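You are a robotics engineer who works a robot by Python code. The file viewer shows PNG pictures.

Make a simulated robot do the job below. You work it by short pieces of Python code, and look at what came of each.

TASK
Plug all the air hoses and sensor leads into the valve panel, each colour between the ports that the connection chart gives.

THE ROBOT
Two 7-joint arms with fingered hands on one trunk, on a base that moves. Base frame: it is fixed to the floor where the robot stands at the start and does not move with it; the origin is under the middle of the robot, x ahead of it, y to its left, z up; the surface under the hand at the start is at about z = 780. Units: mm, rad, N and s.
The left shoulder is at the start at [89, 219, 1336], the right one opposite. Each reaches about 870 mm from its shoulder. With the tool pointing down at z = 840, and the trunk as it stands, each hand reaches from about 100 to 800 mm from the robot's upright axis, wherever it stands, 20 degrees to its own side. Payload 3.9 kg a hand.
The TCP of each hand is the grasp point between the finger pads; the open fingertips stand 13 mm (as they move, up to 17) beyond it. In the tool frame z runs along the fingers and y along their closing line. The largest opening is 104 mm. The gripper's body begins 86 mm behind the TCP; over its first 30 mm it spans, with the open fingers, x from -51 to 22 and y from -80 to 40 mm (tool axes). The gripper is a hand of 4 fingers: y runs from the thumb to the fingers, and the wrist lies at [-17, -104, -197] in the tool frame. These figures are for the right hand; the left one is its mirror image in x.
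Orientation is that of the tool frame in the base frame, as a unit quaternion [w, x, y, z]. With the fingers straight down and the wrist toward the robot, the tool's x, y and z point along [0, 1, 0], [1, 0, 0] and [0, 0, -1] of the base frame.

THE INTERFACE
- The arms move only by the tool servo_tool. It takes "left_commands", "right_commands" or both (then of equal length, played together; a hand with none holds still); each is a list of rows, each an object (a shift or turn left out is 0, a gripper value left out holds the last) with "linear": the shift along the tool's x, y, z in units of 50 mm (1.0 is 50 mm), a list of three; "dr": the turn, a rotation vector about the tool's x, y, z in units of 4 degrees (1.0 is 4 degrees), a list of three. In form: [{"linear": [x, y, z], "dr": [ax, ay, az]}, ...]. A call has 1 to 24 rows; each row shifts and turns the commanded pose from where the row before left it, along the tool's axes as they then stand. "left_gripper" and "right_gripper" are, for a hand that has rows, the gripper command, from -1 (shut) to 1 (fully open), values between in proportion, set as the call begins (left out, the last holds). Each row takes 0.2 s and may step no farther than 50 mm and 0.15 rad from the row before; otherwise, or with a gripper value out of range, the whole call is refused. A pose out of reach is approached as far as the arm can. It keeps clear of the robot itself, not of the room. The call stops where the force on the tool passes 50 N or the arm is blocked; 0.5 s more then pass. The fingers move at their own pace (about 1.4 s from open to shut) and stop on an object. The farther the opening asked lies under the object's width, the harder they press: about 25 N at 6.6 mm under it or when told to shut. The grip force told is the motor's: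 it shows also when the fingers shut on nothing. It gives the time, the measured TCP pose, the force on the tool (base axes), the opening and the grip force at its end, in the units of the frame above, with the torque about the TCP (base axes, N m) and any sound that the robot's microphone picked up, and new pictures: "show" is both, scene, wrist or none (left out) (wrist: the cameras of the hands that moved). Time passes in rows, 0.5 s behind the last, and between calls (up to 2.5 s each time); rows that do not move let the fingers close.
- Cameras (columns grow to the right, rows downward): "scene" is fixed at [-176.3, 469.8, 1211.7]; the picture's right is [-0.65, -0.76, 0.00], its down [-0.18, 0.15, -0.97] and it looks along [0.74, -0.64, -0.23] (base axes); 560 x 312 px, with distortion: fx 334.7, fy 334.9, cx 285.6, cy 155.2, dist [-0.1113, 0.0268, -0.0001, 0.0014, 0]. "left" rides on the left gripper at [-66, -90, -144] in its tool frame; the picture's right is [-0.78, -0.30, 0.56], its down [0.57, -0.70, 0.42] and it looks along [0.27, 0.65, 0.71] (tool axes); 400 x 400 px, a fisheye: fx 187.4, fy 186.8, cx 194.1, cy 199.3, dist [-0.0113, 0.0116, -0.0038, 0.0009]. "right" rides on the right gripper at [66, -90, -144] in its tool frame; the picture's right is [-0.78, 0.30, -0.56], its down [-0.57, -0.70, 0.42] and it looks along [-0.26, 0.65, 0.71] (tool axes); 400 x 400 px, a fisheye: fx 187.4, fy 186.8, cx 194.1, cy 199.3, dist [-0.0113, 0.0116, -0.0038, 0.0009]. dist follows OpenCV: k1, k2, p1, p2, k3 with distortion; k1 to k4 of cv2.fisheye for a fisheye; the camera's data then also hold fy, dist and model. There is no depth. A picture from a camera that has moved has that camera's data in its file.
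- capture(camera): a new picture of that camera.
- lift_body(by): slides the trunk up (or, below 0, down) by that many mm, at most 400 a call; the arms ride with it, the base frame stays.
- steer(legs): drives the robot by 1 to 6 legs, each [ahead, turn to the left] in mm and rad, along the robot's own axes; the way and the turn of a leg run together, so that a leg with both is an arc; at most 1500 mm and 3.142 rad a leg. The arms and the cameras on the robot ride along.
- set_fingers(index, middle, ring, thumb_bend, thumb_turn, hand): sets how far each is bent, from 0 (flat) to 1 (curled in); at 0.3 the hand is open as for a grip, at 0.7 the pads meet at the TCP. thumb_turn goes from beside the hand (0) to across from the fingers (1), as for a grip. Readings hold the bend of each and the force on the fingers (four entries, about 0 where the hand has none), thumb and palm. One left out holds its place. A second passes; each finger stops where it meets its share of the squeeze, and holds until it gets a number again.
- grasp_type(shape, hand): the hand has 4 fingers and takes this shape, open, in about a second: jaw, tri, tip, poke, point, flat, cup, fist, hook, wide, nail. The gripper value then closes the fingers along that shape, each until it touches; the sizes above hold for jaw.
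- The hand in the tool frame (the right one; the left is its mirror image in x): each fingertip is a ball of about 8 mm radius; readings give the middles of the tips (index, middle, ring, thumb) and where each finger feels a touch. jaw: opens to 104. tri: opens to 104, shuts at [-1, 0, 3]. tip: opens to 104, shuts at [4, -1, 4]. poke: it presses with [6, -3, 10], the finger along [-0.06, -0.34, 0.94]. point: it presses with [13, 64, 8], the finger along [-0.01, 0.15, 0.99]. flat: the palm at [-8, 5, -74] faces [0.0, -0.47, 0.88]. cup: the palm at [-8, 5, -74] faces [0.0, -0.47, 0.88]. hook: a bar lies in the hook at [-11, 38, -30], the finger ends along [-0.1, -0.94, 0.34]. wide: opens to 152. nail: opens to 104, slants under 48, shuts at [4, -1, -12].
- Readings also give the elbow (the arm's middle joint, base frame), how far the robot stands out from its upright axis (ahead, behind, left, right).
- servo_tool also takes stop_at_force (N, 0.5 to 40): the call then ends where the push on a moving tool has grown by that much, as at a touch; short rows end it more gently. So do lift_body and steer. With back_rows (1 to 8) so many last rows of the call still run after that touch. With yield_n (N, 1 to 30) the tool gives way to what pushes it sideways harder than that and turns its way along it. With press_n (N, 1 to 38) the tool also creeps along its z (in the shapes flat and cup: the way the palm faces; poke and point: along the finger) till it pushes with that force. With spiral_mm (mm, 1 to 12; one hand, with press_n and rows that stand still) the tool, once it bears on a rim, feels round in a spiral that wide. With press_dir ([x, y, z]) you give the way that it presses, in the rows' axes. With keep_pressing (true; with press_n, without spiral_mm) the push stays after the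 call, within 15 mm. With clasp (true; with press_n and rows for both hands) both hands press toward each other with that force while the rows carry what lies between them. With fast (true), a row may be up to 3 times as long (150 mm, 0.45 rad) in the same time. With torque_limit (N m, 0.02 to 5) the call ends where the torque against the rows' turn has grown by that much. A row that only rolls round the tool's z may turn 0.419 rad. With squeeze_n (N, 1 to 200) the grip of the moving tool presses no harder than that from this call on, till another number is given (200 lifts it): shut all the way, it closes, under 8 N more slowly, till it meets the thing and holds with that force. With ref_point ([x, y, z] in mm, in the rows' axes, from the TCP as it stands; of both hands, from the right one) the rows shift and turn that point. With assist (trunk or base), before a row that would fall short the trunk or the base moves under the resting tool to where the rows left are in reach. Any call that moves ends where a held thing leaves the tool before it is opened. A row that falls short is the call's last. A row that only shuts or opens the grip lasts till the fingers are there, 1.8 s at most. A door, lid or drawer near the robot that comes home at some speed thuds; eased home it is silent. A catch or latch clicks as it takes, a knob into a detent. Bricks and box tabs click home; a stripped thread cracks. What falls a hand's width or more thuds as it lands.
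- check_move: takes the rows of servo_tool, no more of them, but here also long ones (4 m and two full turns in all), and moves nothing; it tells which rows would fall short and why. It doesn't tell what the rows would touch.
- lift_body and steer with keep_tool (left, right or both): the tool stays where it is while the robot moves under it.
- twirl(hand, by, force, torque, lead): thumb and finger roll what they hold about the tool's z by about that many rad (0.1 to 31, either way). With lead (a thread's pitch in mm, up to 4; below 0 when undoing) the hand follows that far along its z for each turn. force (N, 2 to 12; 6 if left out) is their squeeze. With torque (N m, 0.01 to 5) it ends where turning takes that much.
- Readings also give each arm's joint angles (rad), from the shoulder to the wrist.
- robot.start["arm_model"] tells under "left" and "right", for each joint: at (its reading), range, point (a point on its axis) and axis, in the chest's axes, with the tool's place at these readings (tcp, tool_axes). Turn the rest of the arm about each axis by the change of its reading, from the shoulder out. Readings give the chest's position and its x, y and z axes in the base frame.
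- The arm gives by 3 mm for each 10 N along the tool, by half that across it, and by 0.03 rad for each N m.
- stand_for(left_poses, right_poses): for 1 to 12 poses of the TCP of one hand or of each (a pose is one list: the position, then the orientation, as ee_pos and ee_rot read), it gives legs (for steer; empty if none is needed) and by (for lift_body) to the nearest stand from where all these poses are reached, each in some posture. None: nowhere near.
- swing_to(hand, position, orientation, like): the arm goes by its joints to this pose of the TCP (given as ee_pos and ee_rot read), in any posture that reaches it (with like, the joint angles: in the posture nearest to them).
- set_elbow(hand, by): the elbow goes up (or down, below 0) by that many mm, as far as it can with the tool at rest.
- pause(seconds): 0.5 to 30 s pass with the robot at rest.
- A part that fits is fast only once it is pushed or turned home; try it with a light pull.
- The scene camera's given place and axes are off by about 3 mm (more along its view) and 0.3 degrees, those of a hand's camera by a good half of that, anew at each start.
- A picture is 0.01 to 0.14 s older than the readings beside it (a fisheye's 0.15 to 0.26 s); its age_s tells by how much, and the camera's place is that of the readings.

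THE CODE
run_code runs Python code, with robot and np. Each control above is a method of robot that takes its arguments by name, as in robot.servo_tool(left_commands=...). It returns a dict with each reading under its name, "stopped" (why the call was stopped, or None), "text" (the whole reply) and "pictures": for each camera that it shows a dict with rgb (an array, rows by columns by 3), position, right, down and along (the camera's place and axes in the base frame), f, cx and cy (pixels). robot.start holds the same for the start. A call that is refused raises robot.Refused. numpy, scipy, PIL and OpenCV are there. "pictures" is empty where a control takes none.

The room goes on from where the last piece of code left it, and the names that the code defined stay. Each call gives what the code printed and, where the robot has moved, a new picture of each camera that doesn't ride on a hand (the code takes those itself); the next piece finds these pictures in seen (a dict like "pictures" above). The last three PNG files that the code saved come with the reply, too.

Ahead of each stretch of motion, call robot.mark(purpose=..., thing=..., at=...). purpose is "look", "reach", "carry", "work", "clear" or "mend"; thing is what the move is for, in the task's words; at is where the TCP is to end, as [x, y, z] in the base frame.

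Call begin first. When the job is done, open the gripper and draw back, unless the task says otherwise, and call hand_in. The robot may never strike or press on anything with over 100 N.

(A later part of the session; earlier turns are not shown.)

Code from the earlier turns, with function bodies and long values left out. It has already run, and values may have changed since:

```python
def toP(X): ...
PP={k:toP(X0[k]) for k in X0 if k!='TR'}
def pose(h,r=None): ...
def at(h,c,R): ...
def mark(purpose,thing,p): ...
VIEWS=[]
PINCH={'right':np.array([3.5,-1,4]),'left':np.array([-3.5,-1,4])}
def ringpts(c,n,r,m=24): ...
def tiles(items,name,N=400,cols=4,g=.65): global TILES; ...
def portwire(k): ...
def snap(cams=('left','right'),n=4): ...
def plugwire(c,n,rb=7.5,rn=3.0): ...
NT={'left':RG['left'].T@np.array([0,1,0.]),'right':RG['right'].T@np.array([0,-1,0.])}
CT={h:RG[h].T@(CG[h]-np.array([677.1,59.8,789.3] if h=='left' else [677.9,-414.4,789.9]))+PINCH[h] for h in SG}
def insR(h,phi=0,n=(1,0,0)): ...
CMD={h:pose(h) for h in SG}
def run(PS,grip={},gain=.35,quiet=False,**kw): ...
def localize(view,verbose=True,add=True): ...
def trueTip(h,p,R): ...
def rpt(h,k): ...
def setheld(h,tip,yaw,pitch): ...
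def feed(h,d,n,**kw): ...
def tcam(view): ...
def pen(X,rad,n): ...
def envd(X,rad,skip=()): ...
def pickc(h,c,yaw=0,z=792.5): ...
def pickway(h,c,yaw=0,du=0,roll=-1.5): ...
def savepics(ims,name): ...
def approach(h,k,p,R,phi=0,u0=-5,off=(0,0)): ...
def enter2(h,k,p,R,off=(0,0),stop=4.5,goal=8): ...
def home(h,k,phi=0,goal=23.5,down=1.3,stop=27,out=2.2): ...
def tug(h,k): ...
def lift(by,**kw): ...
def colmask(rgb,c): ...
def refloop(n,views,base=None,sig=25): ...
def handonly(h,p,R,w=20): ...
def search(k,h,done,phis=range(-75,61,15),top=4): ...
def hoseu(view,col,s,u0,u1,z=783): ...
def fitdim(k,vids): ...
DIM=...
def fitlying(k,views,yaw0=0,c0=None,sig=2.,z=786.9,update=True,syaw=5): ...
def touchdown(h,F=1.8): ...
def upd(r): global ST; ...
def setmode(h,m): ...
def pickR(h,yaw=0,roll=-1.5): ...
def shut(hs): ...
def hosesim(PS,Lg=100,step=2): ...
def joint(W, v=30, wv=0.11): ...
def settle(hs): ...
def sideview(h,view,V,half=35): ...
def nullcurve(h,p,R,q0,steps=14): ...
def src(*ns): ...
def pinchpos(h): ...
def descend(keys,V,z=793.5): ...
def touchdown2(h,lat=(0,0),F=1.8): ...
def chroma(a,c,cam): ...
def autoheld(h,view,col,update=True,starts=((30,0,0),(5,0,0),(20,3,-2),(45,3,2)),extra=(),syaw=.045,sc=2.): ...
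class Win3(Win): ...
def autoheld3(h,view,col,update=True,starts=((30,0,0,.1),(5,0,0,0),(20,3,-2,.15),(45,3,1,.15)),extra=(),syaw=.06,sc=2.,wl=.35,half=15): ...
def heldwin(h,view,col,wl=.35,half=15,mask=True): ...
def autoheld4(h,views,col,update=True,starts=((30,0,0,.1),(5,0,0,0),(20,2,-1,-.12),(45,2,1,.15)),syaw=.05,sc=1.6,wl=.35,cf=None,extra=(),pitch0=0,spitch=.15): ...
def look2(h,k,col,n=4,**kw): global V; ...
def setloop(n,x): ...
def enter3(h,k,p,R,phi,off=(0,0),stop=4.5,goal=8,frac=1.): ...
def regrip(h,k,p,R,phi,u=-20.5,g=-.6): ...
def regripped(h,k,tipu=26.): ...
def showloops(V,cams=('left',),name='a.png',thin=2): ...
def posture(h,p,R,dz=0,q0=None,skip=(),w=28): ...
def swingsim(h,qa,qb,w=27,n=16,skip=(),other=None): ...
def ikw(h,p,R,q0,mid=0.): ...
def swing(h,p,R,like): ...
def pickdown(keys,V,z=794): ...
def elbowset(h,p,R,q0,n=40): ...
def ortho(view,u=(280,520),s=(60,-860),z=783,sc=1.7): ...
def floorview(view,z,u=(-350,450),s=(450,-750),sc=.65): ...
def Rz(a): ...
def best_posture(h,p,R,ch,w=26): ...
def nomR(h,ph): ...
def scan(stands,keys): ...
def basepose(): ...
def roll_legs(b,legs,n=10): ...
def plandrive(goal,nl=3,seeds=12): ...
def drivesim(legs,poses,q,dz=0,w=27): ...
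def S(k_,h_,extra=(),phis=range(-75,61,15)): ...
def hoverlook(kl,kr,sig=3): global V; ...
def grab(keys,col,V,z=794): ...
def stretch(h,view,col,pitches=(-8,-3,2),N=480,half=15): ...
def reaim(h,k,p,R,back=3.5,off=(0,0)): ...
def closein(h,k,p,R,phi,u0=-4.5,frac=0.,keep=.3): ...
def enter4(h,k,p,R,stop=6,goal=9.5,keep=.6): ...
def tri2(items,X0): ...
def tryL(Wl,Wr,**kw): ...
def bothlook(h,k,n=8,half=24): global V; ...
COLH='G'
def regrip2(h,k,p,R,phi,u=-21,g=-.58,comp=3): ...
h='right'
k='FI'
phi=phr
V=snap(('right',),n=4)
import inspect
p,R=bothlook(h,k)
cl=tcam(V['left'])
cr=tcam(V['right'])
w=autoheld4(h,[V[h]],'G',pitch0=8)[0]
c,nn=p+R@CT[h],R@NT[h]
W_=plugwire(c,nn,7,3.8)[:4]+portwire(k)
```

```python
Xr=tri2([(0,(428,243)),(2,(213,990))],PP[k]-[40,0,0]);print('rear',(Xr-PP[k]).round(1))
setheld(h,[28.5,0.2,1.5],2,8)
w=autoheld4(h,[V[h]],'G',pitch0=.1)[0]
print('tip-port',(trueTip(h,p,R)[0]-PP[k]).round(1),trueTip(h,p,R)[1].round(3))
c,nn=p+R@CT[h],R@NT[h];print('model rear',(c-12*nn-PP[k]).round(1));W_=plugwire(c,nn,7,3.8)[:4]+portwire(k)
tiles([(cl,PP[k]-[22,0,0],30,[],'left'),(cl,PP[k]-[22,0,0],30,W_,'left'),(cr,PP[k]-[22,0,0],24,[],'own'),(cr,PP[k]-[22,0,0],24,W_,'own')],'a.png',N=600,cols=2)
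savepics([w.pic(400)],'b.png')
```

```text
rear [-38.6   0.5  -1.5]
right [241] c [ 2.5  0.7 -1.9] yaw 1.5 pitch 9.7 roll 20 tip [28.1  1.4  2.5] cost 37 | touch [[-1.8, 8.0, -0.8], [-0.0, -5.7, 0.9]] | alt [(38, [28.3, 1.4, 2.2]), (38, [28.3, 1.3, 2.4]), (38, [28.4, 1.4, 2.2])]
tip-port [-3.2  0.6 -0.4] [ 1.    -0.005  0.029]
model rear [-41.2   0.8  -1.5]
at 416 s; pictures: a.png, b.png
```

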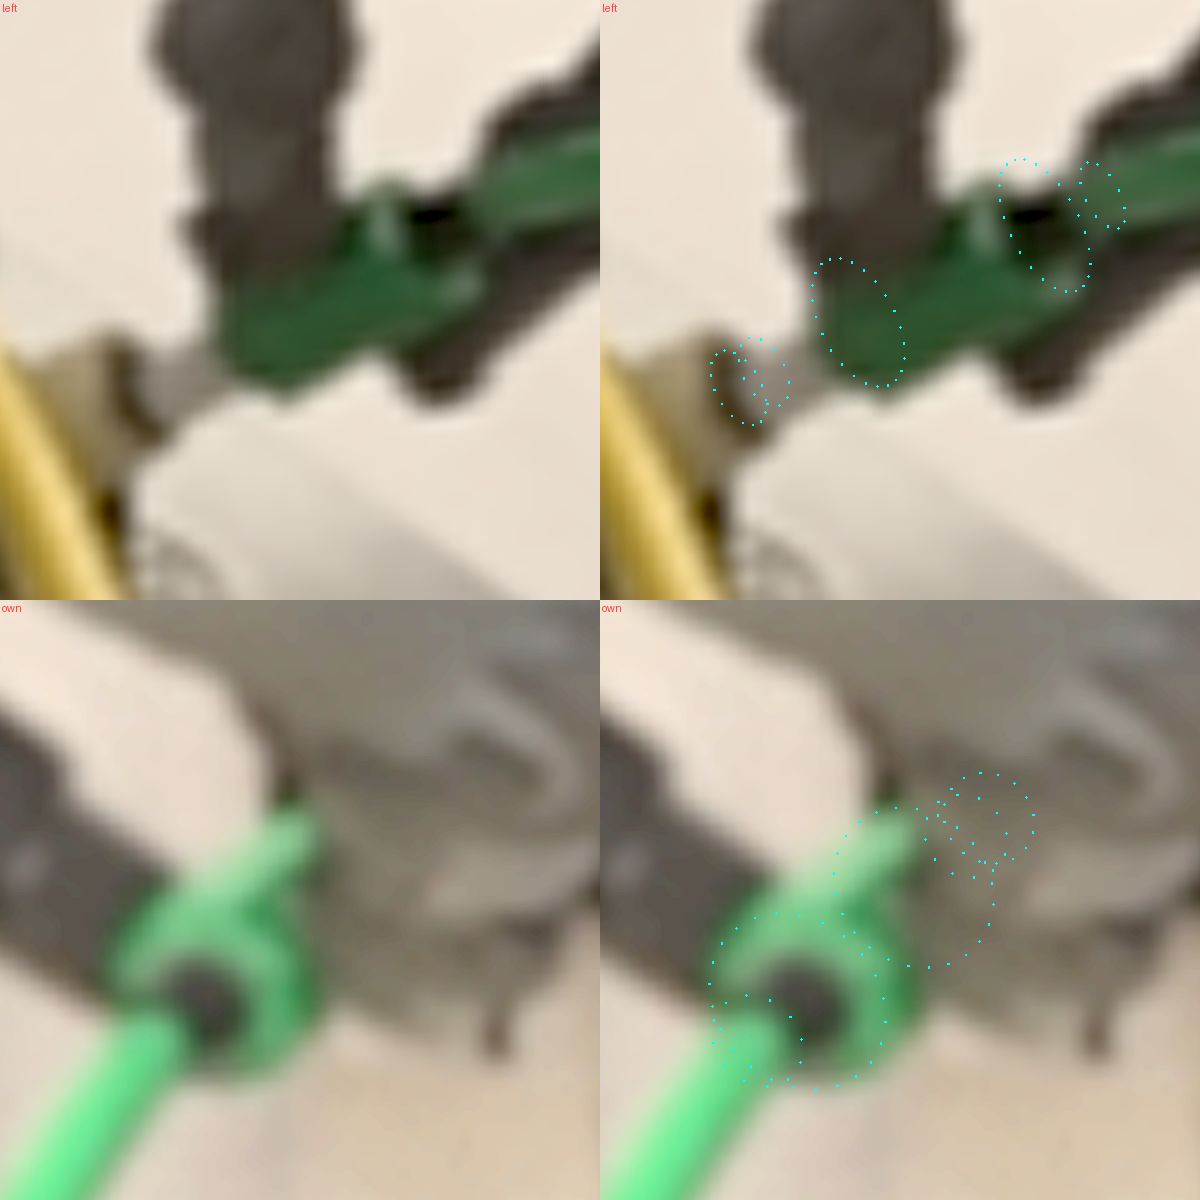

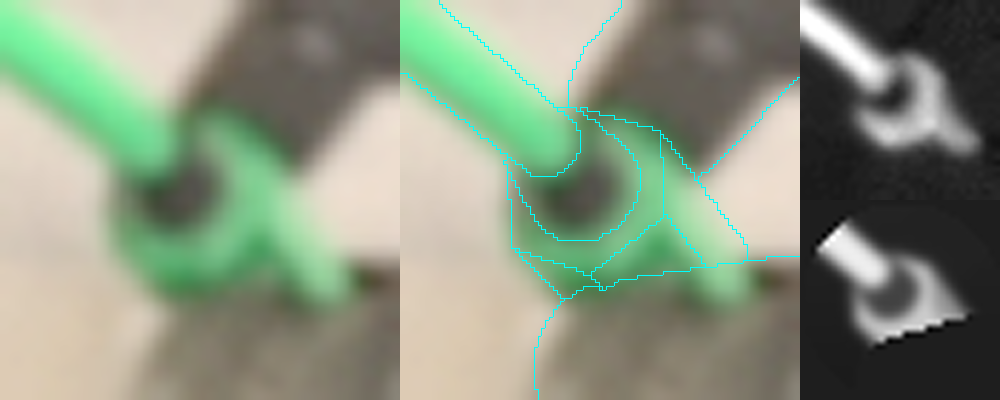

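```python
setheld(h,[28.8,0.7,2.0],1,9)
mark('work','green hose plug into FEED IN',at(h,PP[k]-[14,0,0],insR(h,phi))[0])
feed(h,[1.8,.6,.5],1);rpt(h,k)
V=snap(('left','right'),n=8);p,R=localize(V[h]);V['left']['true']=VIEWS[242]['true']
cl=tcam(V['left']);cr=tcam(V['right'])
print('tip-port',(trueTip(h,p,R)[0]-PP[k]).round(1),(pose(h)[0]-CMD[h][0]).round(1))
c,nn=p+R@CT[h],R@NT[h];W_=plugwire(c,nn,7,3.8)[:4]+portwire(k)
tiles([(cl,PP[k]-[10,0,0],18,[],'left'),(cl,PP[k]-[10,0,0],18,W_,'left')],'a.png',N=600,cols=2)
```

```text
right tip-port (reading) [ 0.3 -1.3 -0.3] n [ 1.    -0.014  0.017] F [-0.6  0.5 -0.2] T [-0.02  0.01 -0.04] gf 11.6 ff [10.2, 0.0, 0.0, 0.0, 10.2, 0.0] touch [[7.1, 6.7, 3.1], None, None, [1.6, -6.8, 2.6]]
loc v245 [ 0.02  0.74  1.    0.14 -0.06  0.01] {'CO': [-1.3, -2.0], 'FO': [-1.0, -1.3], 'FS': [-1.0, -0.8], 'V3A': [-0.7, -1.4]} rms 0.5
tip-port [ 0.4 -0.6  0.7] [ 1.6 -1.   0.1]
at 417 s; pictures: scene, a.png
```

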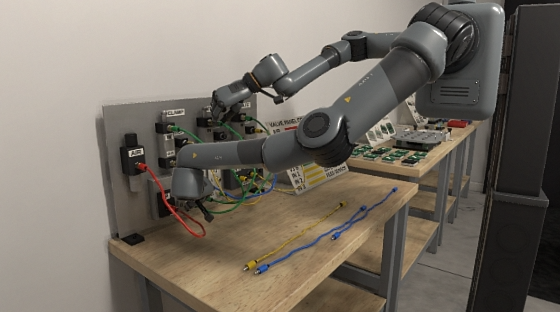

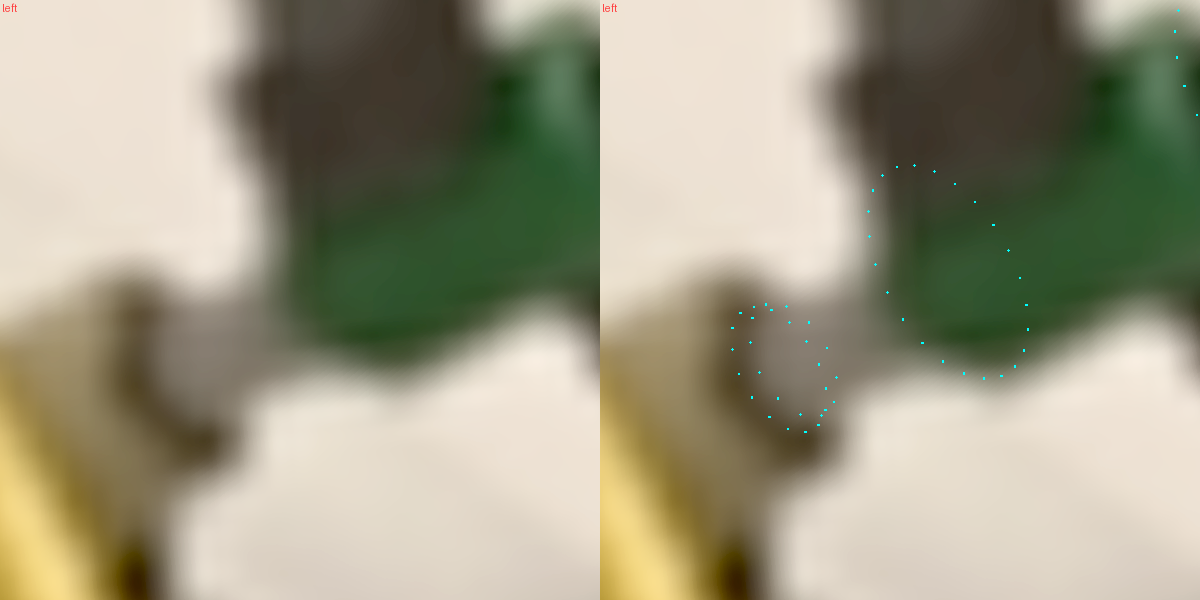

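```python
pc,Rc=CMD[h];lat=np.array([0,1.4,-.5])
poses=[(pc+lat+[.2,0,0],Rc)]+[(pc+lat+[x,0,0],Rc) for x in (1.5,3.5,6,8.5,10.5)]
r=run({h:poses},gain=0,quiet=True,stop_at_force=5);rpt(h,k)
V=snap(('left','right'),n=8);p,R=localize(V[h]);V['left']['true']=VIEWS[242]['true']
cl=tcam(V['left']);cr=tcam(V['right'])
print('tip-port',(trueTip(h,p,R)[0]-PP[k]).round(1),(pose(h)[0]-CMD[h][0]).round(1))
c,nn=p+R@CT[h],R@NT[h];W_=plugwire(c,nn,7,3.8)[:4]+portwire(k)
tiles([(cl,PP[k]-[10,0,0],18,[],'left'),(cl,PP[k]-[10,0,0],18,W_,'left')],'a.png',N=600,cols=2)
```

```text
>> stopped in row 6 (right hand): the force on the tool changed by as much as was asked; the commanded pose now lies on the row's line, as far along as the tool got
right tip-port (reading) [ 0.1  1.6 -0.8] n [ 1.    -0.013  0.016] F [-3.  -1.  -0.5] T [ 0.03 -0.01 -0.01] gf 19.2 ff [16.9, 0.0, 0.1, 0.0, 17.5, 0.0] touch [[6.3, 6.9, 3.3], None, None, [0.5, -7.1, 2.0]]
loc v247 [ 0.04 -0.1   0.46  0.09 -0.06 -0.04] {'CO': [-0.1, -1.8], 'FO': [0.3, -0.7], 'FS': [-0.2, -0.1], 'V3A': [0.3, -0.9]} rms 0.7
tip-port [ 0.1  1.5 -0.3] [0. 0. 0.]
at 419 s; pictures: scene, a.png
```

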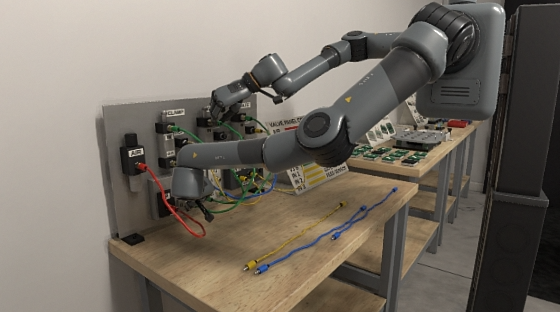

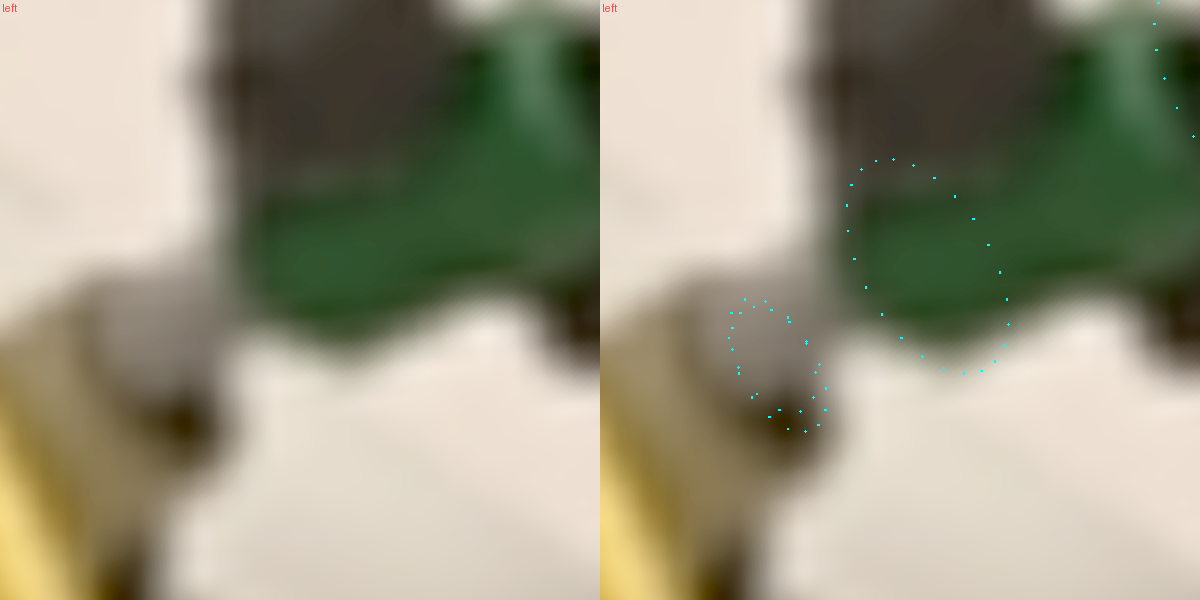

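```python
def sidecheck(ref=242,half=18):
    global V,p,R,cl
    V=snap(('left','right'),n=8);p,R=localize(V[h]);o='left' if h=='right' else 'right';V[o]['true']=VIEWS[ref]['true']
    cl=tcam(V[o])
    print('tip-port',(trueTip(h,p,R)[0]-PP[k]).round(1),(pose(h)[0]-CMD[h][0]).round(1))
    c,nn=p+R@CT[h],R@NT[h];W_=plugwire(c,nn,7,3.8)[:2]+portwire(k)
    tiles([(cl,PP[k]-[10,0,0],half,[],o),(cl,PP[k]-[10,0,0],half,W_,o)],'a.png',N=600,cols=2)
pc,Rc=CMD[h]
poses=[(pc+np.array(x),Rc) for x in ([-.3,-.7,-.3],[-.3,-1.4,-.6],[0,-2.0,-.9],[.6,-2.2,-1.0])]
r=run({h:poses},gain=0,quiet=True);rpt(h,k)
sidecheck()
```

```text
right tip-port (reading) [ 0.1 -0.3 -2.1] n [ 1.    -0.013  0.018] F [-4.5 -0.9  1.1] T [ 0.02 -0.01 -0.03] gf 25.1 ff [22.4, 0.0, 0.0, 0.1, 23.0, 0.0] touch [[6.0, 7.4, 2.3], None, None, [-0.3, -7.1, 1.5]]
loc v249 [ 0.23  0.58  1.15  0.14 -0.05 -0.02] {'CO': [-0.6, -2.5], 'FO': [-0.5, -1.6], 'FS': [-0.9, -1.1], 'V3A': [-0.7, -1.6]} rms 0.5
tip-port [ 0.4  0.2 -0.9] [-0.5  0.2 -0.4]
at 420 s; pictures: scene, a.png
```

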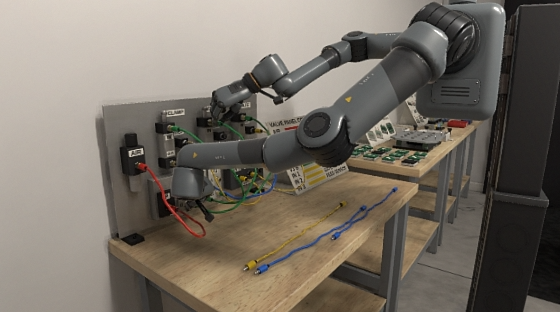

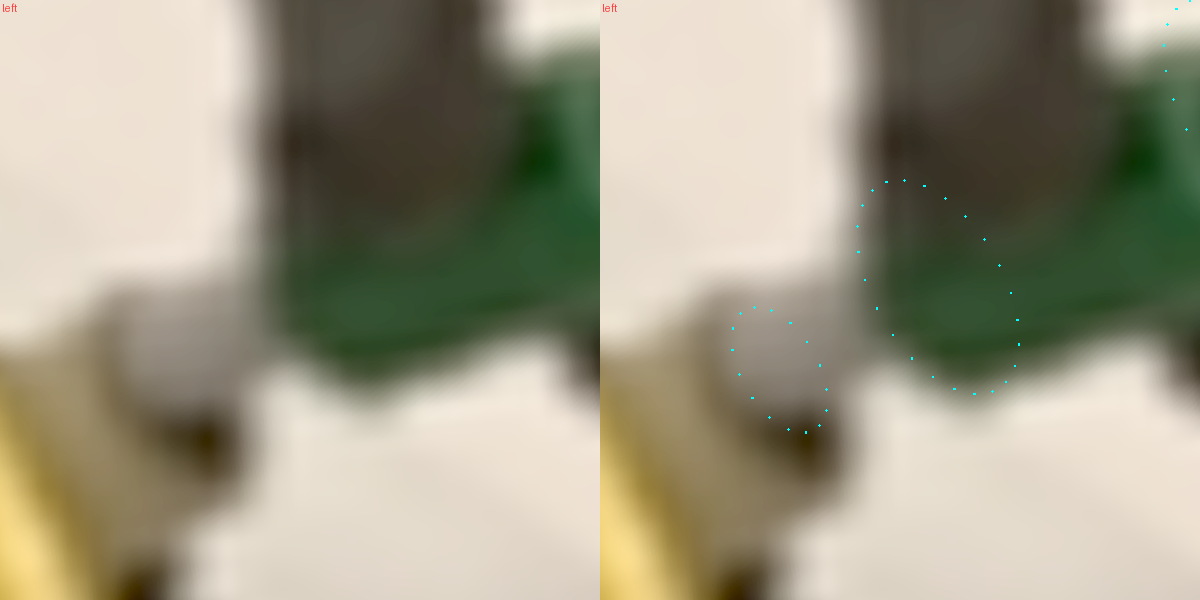

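```python
ids=[v['id'] for v in VIEWS[233:] if v['cam']=='left'];print(ids)
its=[]
for i in ids:
    v=VIEWS[i];localize(v,add=False);print(i,(v['tool'][0]).round(1))
    its.append((tcam(v),PP[k]-[2,0,0],13,portwire(k),str(i)))
tiles(its,'a.png',N=480,cols=3)
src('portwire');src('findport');print(DIM)
```

```text
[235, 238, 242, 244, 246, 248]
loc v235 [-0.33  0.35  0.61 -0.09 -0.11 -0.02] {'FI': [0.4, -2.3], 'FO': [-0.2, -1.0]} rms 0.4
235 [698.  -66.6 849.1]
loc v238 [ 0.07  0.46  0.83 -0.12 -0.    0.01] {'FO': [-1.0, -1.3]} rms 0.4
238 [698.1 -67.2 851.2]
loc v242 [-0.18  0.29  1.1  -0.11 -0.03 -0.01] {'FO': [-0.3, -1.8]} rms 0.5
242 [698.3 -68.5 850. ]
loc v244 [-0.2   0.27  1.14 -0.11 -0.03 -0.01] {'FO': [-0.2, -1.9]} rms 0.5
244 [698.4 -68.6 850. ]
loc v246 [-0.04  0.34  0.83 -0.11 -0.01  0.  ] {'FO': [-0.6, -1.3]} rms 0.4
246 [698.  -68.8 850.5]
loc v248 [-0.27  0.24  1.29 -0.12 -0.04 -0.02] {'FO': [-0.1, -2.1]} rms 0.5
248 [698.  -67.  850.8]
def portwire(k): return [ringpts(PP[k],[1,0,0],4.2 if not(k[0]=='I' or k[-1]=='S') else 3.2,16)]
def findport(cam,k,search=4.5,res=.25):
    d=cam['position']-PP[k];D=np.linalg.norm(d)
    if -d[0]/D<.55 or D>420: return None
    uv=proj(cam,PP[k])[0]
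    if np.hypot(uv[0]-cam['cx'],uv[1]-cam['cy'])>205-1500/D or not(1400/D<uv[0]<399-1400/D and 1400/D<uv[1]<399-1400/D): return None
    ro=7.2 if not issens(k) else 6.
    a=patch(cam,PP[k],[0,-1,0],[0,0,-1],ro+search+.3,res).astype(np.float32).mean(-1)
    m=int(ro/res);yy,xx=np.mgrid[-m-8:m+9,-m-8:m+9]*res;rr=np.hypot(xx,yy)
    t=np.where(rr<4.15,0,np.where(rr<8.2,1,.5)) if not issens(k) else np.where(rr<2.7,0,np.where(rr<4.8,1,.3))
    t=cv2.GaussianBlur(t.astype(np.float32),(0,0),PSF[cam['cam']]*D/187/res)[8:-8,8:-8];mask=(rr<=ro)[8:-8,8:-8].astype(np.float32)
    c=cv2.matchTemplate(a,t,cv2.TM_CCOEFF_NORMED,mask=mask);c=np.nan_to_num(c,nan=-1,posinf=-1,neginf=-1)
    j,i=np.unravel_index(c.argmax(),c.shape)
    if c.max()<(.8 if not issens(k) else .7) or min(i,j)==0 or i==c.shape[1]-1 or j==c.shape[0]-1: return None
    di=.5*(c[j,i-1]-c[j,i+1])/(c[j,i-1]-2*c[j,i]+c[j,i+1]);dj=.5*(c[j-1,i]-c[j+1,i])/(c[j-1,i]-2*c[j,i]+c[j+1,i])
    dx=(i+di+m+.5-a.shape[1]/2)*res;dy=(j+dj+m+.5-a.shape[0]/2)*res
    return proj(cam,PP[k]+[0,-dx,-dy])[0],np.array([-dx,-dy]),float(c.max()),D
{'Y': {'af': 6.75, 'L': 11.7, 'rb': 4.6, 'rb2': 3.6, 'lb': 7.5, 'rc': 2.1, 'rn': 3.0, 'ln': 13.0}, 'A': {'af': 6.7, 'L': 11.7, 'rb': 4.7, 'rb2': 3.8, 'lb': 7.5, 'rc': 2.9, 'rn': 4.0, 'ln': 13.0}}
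at 420 s; pictures: a.png
```

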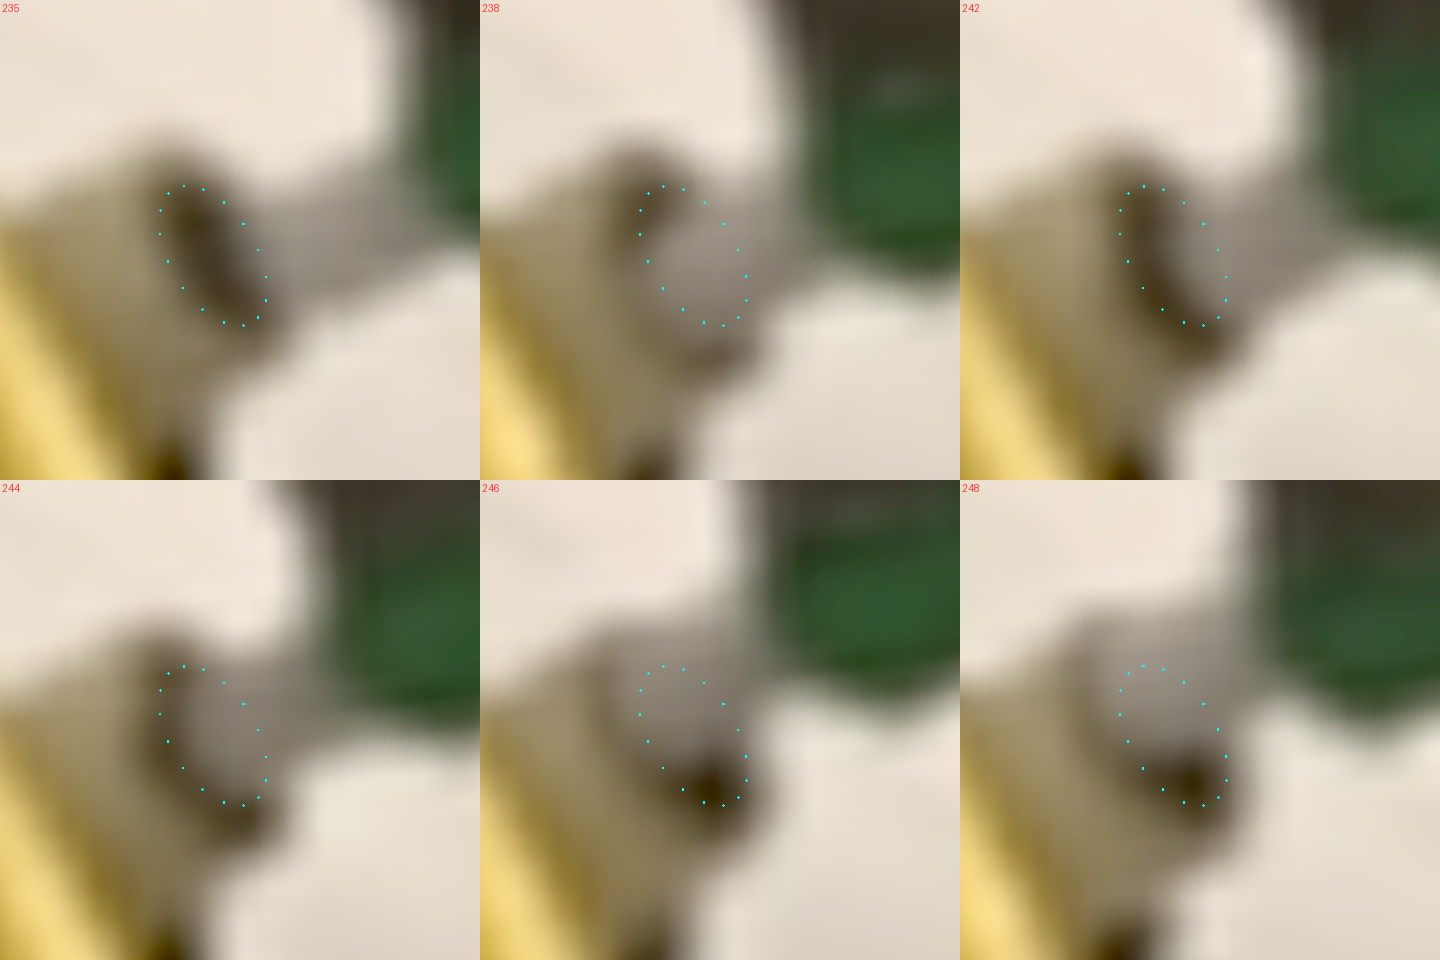

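```python
def sidecheck(half=13,fit=True):
    global V,p,R,cl
    V=snap(('left','right'),n=8);p,R=localize(V[h]);o='left' if h=='right' else 'right';localize(V[o],add=False)
    cl=tcam(V[o])
    if fit: w=autoheld4(h,[V[h]],COLH,pitch0=.1)[0]
    print('tip-port',(trueTip(h,p,R)[0]-PP[k]).round(1),trueTip(h,p,R)[1].round(3),'err',(pose(h)[0]-CMD[h][0]).round(1))
    c,nn=p+R@CT[h],R@NT[h];W_=plugwire(c,nn,7,3.8)[:2]+[ringpts(c+26*nn,nn,4,12)]
    tiles([(cl,PP[k]-[2,0,0],half,portwire(k),o),(cl,PP[k]-[2,0,0],half,W_,o),(cl,PP[k]-[22,0,0],30,W_,o)],'a.png',N=480,cols=3)
    if fit: savepics([w.pic(360)],'b.png')
mark('mend','green hose plug: re-aim at FEED IN',pose(h)[0]-[3,0,0])
pc,Rc=CMD[h]
r=run({h:[(pc+np.array(x),Rc) for x in ([-2,0,0],[-4.2,0,0],[-4.2,0,0])]},gain=0,quiet=True);rpt(h,k)
sidecheck()
```

```text
right tip-port (reading) [-0.4 -0.2 -2.8] n [ 1.    -0.014  0.017] F [ 0.6  0.1 -0.5] T [-0.01  0.01 -0.01] gf 11.2 ff [10.7, 0.0, 0.0, 0.0, 10.7, 0.1] touch [[6.8, 6.8, 3.4], None, None, [3.3, -7.0, 3.4]]
loc v251 [ 0.21  0.36  1.37  0.07 -0.06 -0.02] {'CO': [-0.3, -2.7], 'FO': [-0.5, -1.8], 'FS': [-0.6, -1.4], 'V3A': [0.1, -1.9]} rms 0.6
loc v250 [-0.62 -0.13  0.97 -0.06 -0.07 -0.05] {'FO': [1.2, -2.0]} rms 0.5
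right [251] c [ 1.2  1.4 -2.7] yaw -2.5 pitch 10.9 roll 22 tip [26.7  0.3  2.2] cost 46 | touch [[-0.9, 8.3, -0.4], [-0.7, -6.0, -0.5]] | alt [(46, [26.2, 0.4, 1.6]), (46, [27.1, -0.0, 2.1]), (46, [26.9, -0.0, 2.3])]
tip-port [-2.2 -0.1 -0.9] [ 0.996 -0.071  0.056] err [ 3.1  0.5 -1.1]
at 422 s; pictures: scene, a.png, b.png
```

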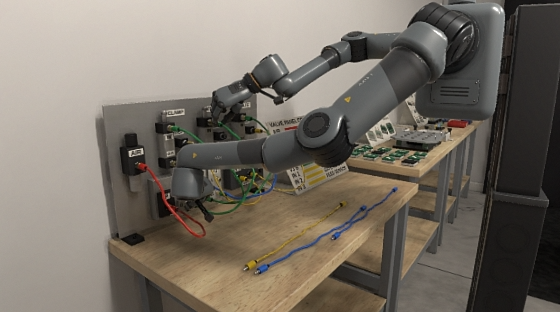

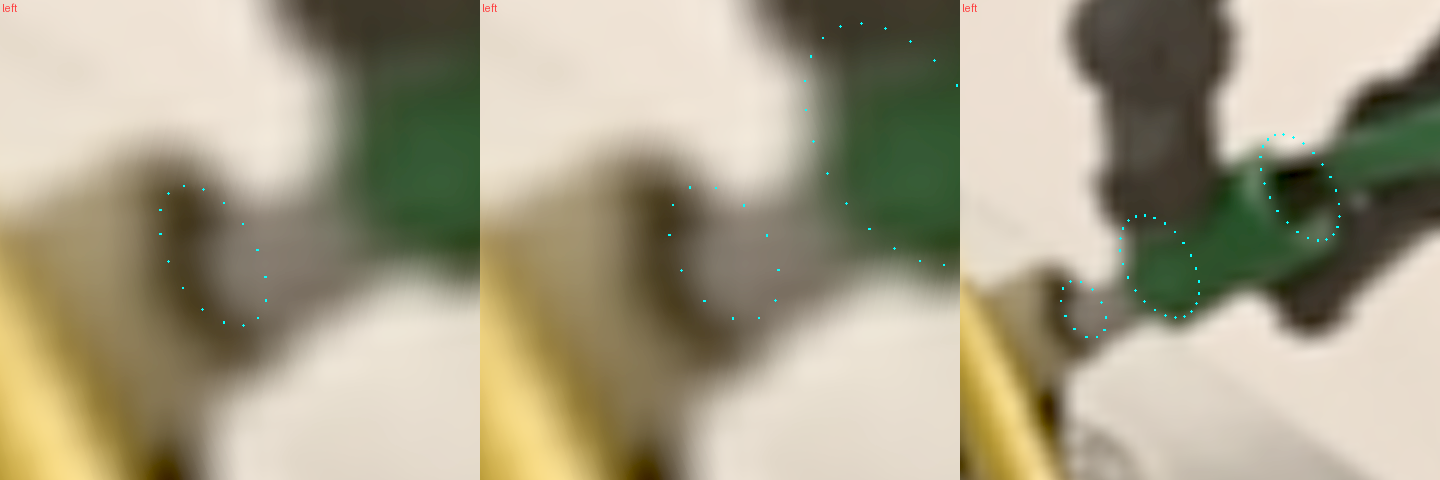

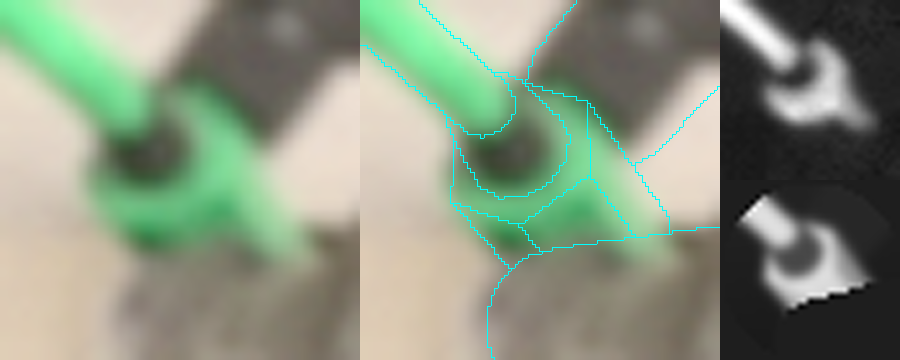

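```python
mark('work','green hose plug into FEED IN',at(h,PP[k]-[14,0,0],insR(h,phi))[0])
feed(h,[1.0,1.0,.3],1);rpt(h,k)
sidecheck()
```

```text
right tip-port (reading) [-1.5  1.4 -2.6] n [ 0.996 -0.071  0.055] F [ 0.5  0.5 -0.9] T [-0.06  0.01  0.01] gf 11.3 ff [10.1, 0.0, 0.1, 0.1, 10.0, 0.1] touch [[7.6, 7.2, 2.4], None, None, [2.3, -7.3, 2.5]]
loc v253 [ 0.16  0.46  0.5   0.06 -0.06 -0.02] {'CO': [-0.4, -1.5], 'FO': [-0.3, -0.7], 'FS': [-0.8, -0.4], 'V3A': [-0.2, -1.2]} rms 0.5
loc v252 [-0.59 -0.11  0.99 -0.06 -0.07 -0.05] {'FO': [1.1, -2.0]} rms 0.5
right [253] c [ 2.8  1.2 -2.2] yaw 1.1 pitch 9.8 roll 14 tip [28.4  1.7  2.3] cost 42 | touch [[-2.1, 8.8, -0.2], [-0.8, -6.5, 0.8]] | alt [(42, [28.5, 1.5, 2.0]), (45, [28.5, 0.9, 3.0]), (187, [27.2, -0.2, -0.8])]
tip-port [ 0.3  3.1 -2.4] [ 0.999 -0.012  0.032] err [ 3.   1.3 -1.7]
at 423 s; pictures: scene, a.png, b.png
```

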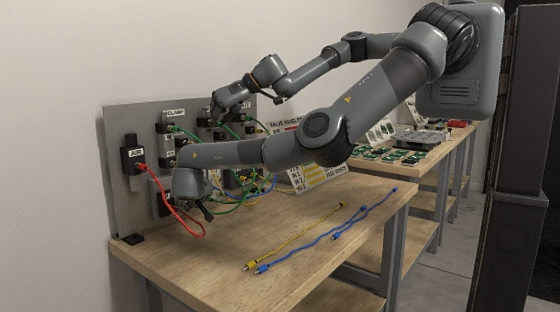

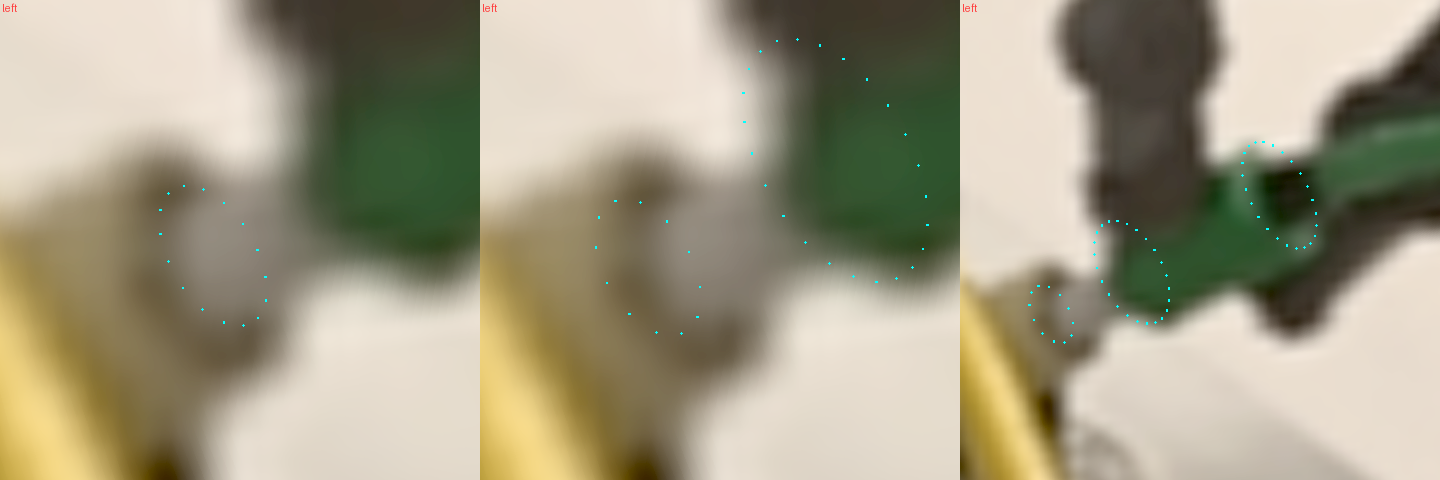

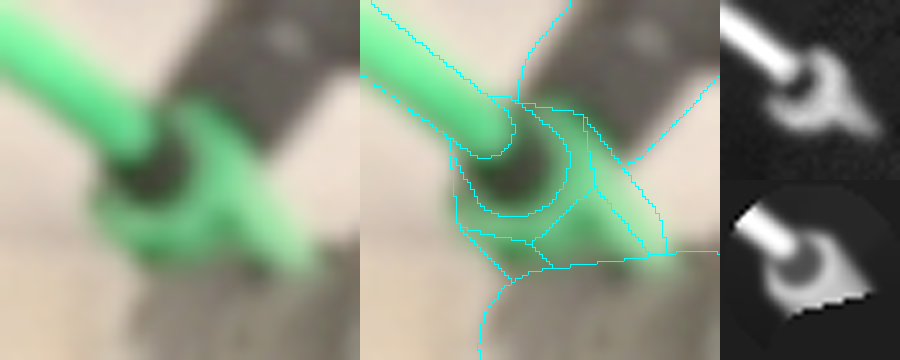

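```python
feed(h,[1.3,-.6,.6],1);rpt(h,k)
sidecheck()
```

```text
right tip-port (reading) [ 0.9  1.9 -0.4] n [ 0.999 -0.012  0.031] F [ 0.3 -0.2 -0.6] T [0.02 0.01 0.  ] gf 11.6 ff [9.8, 0.0, 0.0, 0.1, 9.9, 0.0] touch [[6.1, 6.9, 3.7], None, None, [2.0, -7.4, 3.4]]
loc v255 [ 0.43  1.05  1.59  0.16 -0.07 -0.06] {'CO': [-0.4, -4.0], 'FO': [-1.1, -2.2], 'FS': [-1.5, -1.6], 'V3A': [-1.0, -2.3]} rms 0.8
loc v254 [-0.63 -0.11  1.08 -0.06 -0.08 -0.05] {'FO': [1.1, -2.1]} rms 0.5
right [255] c [ 3.4  0.5 -3.4] yaw 2.2 pitch 13.0 roll 4 tip [28.7  1.5  2.5] cost 55 | touch [[-0.2, 8.2, -0.1], [0.1, -6.7, 0.4]] | alt [(55, [29.2, 0.6, 3.4]), (175, [26.9, -1.0, -3.4]), (176, [27.1, -1.0, -3.2])]
tip-port [1.7 2.8 1.4] [0.996 0.012 0.087] err [2.5 1.1 0.2]
at 424 s; pictures: scene, a.png, b.png
```

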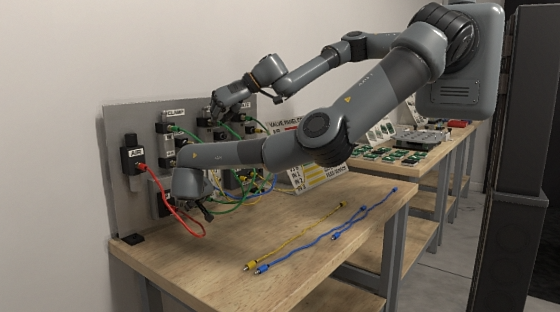

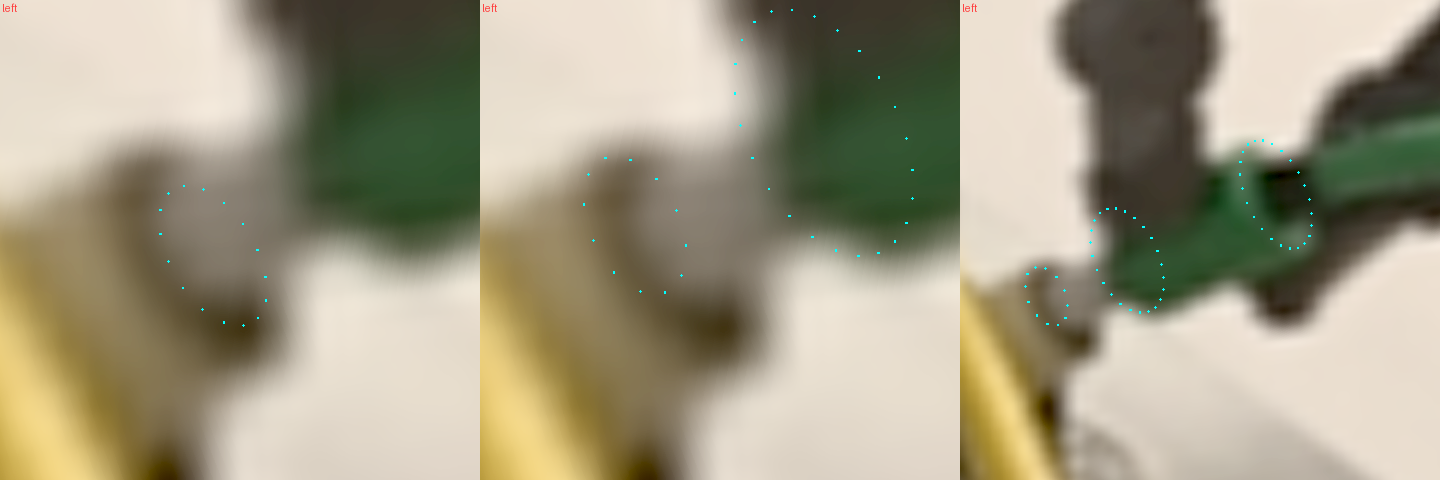

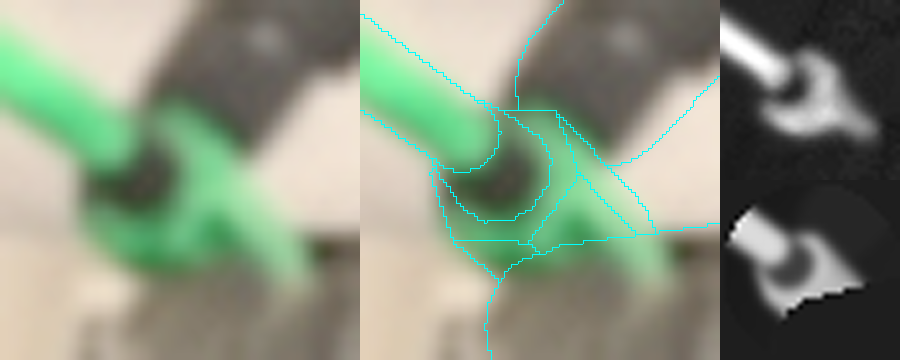

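```python
pc,Rc=CMD[h]
r=run({h:[(pc+np.array(x),Rc) for x in ([.2,-.8,-.5],[.6,-1.3,-.8])]},gain=0,quiet=True);rpt(h,k)
sidecheck(fit=False)
```

```text
right tip-port (reading) [ 1.7 -0.1 -2.2] n [0.996 0.016 0.084] F [ 0.  -0.3 -0.6] T [-0.03 -0.    0.  ] gf 11.3 ff [9.9, 0.0, 0.1, 0.0, 9.9, 0.0] touch [[5.8, 6.9, 3.1], None, None, [2.0, -6.7, 2.8]]
loc v257 [ 0.24  0.62  2.57  0.09 -0.04  0.01] {'CO': [-0.8, -3.6], 'FO': [-0.7, -3.0], 'FS': [-0.9, -2.8], 'V3A': [-0.6, -2.9]} rms 0.4
loc v256 [-0.65 -0.12  1.11 -0.07 -0.08 -0.06] {'FO': [1.2, -2.2]} rms 0.5
tip-port [2.  0.5 0.4] [0.996 0.016 0.084] err [ 2.4  0.5 -1. ]
at 425 s; pictures: scene, a.png
```

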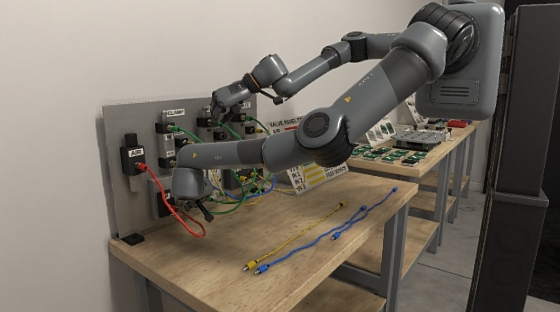

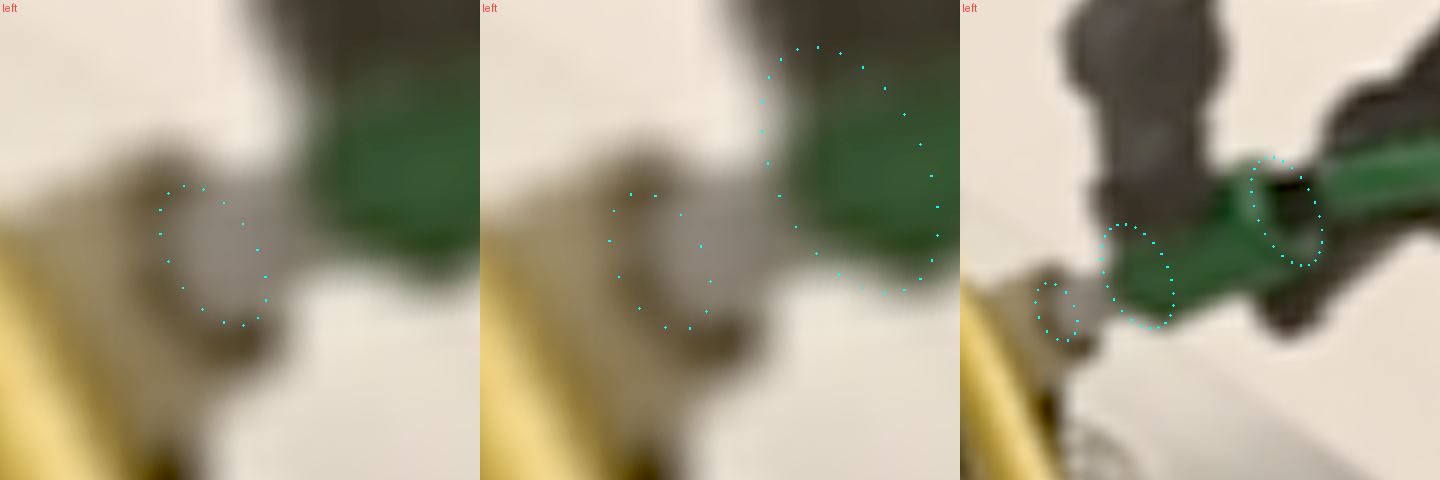

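```python
for i in [234,237,241,245,247,249,251,253,255,257]:
    v=VIEWS[i];a,Ra=v['true'];b,Rb=v['tool'];st=v['st']
    print(i,'true pinch',(a+Ra@PINCH[h]-PP[k]).round(1),'read',(b+Rb@PINCH[h]-PP[k]).round(1),'F',toP(st['right_force']).round(1),'q',np.round(st['right_joint angles'],3),'thumb',st['right_fingertips'][3],'idx',st['right_fingertips'][0])
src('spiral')
```

```text
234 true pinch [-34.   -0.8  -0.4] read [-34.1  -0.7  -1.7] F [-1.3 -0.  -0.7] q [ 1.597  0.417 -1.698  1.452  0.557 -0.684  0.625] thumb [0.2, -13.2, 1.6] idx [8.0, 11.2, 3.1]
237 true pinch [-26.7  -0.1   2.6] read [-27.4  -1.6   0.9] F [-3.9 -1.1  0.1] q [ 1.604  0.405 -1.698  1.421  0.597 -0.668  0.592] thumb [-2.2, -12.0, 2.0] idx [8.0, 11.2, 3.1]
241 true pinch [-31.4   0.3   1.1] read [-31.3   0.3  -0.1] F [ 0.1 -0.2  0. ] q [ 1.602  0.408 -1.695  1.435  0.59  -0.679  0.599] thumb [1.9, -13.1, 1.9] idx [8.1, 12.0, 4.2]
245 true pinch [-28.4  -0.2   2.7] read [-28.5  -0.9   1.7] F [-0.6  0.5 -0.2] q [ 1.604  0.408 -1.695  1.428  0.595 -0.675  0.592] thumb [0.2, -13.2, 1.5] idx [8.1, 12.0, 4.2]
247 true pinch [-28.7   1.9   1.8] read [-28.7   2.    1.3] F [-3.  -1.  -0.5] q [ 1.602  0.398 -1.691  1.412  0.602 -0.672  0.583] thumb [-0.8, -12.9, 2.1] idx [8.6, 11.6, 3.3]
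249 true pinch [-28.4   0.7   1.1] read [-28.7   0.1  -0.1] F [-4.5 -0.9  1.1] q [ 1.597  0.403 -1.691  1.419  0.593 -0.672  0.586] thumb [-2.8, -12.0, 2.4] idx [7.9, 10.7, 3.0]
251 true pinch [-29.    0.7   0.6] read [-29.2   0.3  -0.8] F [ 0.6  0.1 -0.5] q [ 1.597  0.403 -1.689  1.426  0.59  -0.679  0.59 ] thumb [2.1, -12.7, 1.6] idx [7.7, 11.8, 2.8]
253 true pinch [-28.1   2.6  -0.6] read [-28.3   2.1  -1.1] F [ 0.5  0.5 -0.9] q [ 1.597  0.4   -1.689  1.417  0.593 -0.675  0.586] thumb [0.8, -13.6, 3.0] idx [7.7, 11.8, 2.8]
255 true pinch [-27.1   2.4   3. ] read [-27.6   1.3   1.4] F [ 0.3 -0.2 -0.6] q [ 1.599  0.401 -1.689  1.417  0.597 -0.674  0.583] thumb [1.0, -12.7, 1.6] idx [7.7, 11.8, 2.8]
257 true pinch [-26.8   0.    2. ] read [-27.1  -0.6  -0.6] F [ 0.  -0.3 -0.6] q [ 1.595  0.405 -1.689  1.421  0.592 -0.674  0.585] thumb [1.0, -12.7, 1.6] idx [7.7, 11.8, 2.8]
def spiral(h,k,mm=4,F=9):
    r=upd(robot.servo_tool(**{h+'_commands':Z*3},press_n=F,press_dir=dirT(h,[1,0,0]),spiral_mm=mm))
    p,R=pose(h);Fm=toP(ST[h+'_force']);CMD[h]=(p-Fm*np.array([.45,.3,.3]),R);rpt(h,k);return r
at 425 s; pictures: none, as the robot has not moved
```

```python
pc,Rc=CMD[h]
r=run({h:[(pc+np.array(x),Rc) for x in ([.5,.3,-.7],[1.2,.4,-1.2],[2.2,.2,-1.3],[3.4,.2,-1.2])]},gain=0,quiet=True,stop_at_force=2.5);rpt(h,k)
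sidecheck(fit=False)
```

```text
right tip-port (reading) [ 3.9 -0.1 -3. ] n [0.996 0.015 0.085] F [-1.4  0.3 -0.1] T [-0.02 -0.06  0.01] gf 12.6 ff [10.3, 0.0, 0.0, 0.1, 10.2, 0.0] touch [[6.4, 7.2, 3.1], None, None, [2.0, -8.0, 2.5]]
loc v259 [ 0.08  0.84  0.61  0.11 -0.03 -0.01] {'CO': [-1.0, -1.5], 'FO': [-0.9, -0.7], 'FS': [-1.2, -0.5], 'V3A': [-1.0, -0.9]} rms 0.3
loc v258 [-0.11  0.35  1.08 -0.12 -0.02 -0.01] {'FO': [-0.5, -1.7]} rms 0.5
tip-port [ 4.   0.8 -2.4] [0.996 0.015 0.086] err [ 1.1  0.3 -0.6]
at 426 s; pictures: scene, a.png
```

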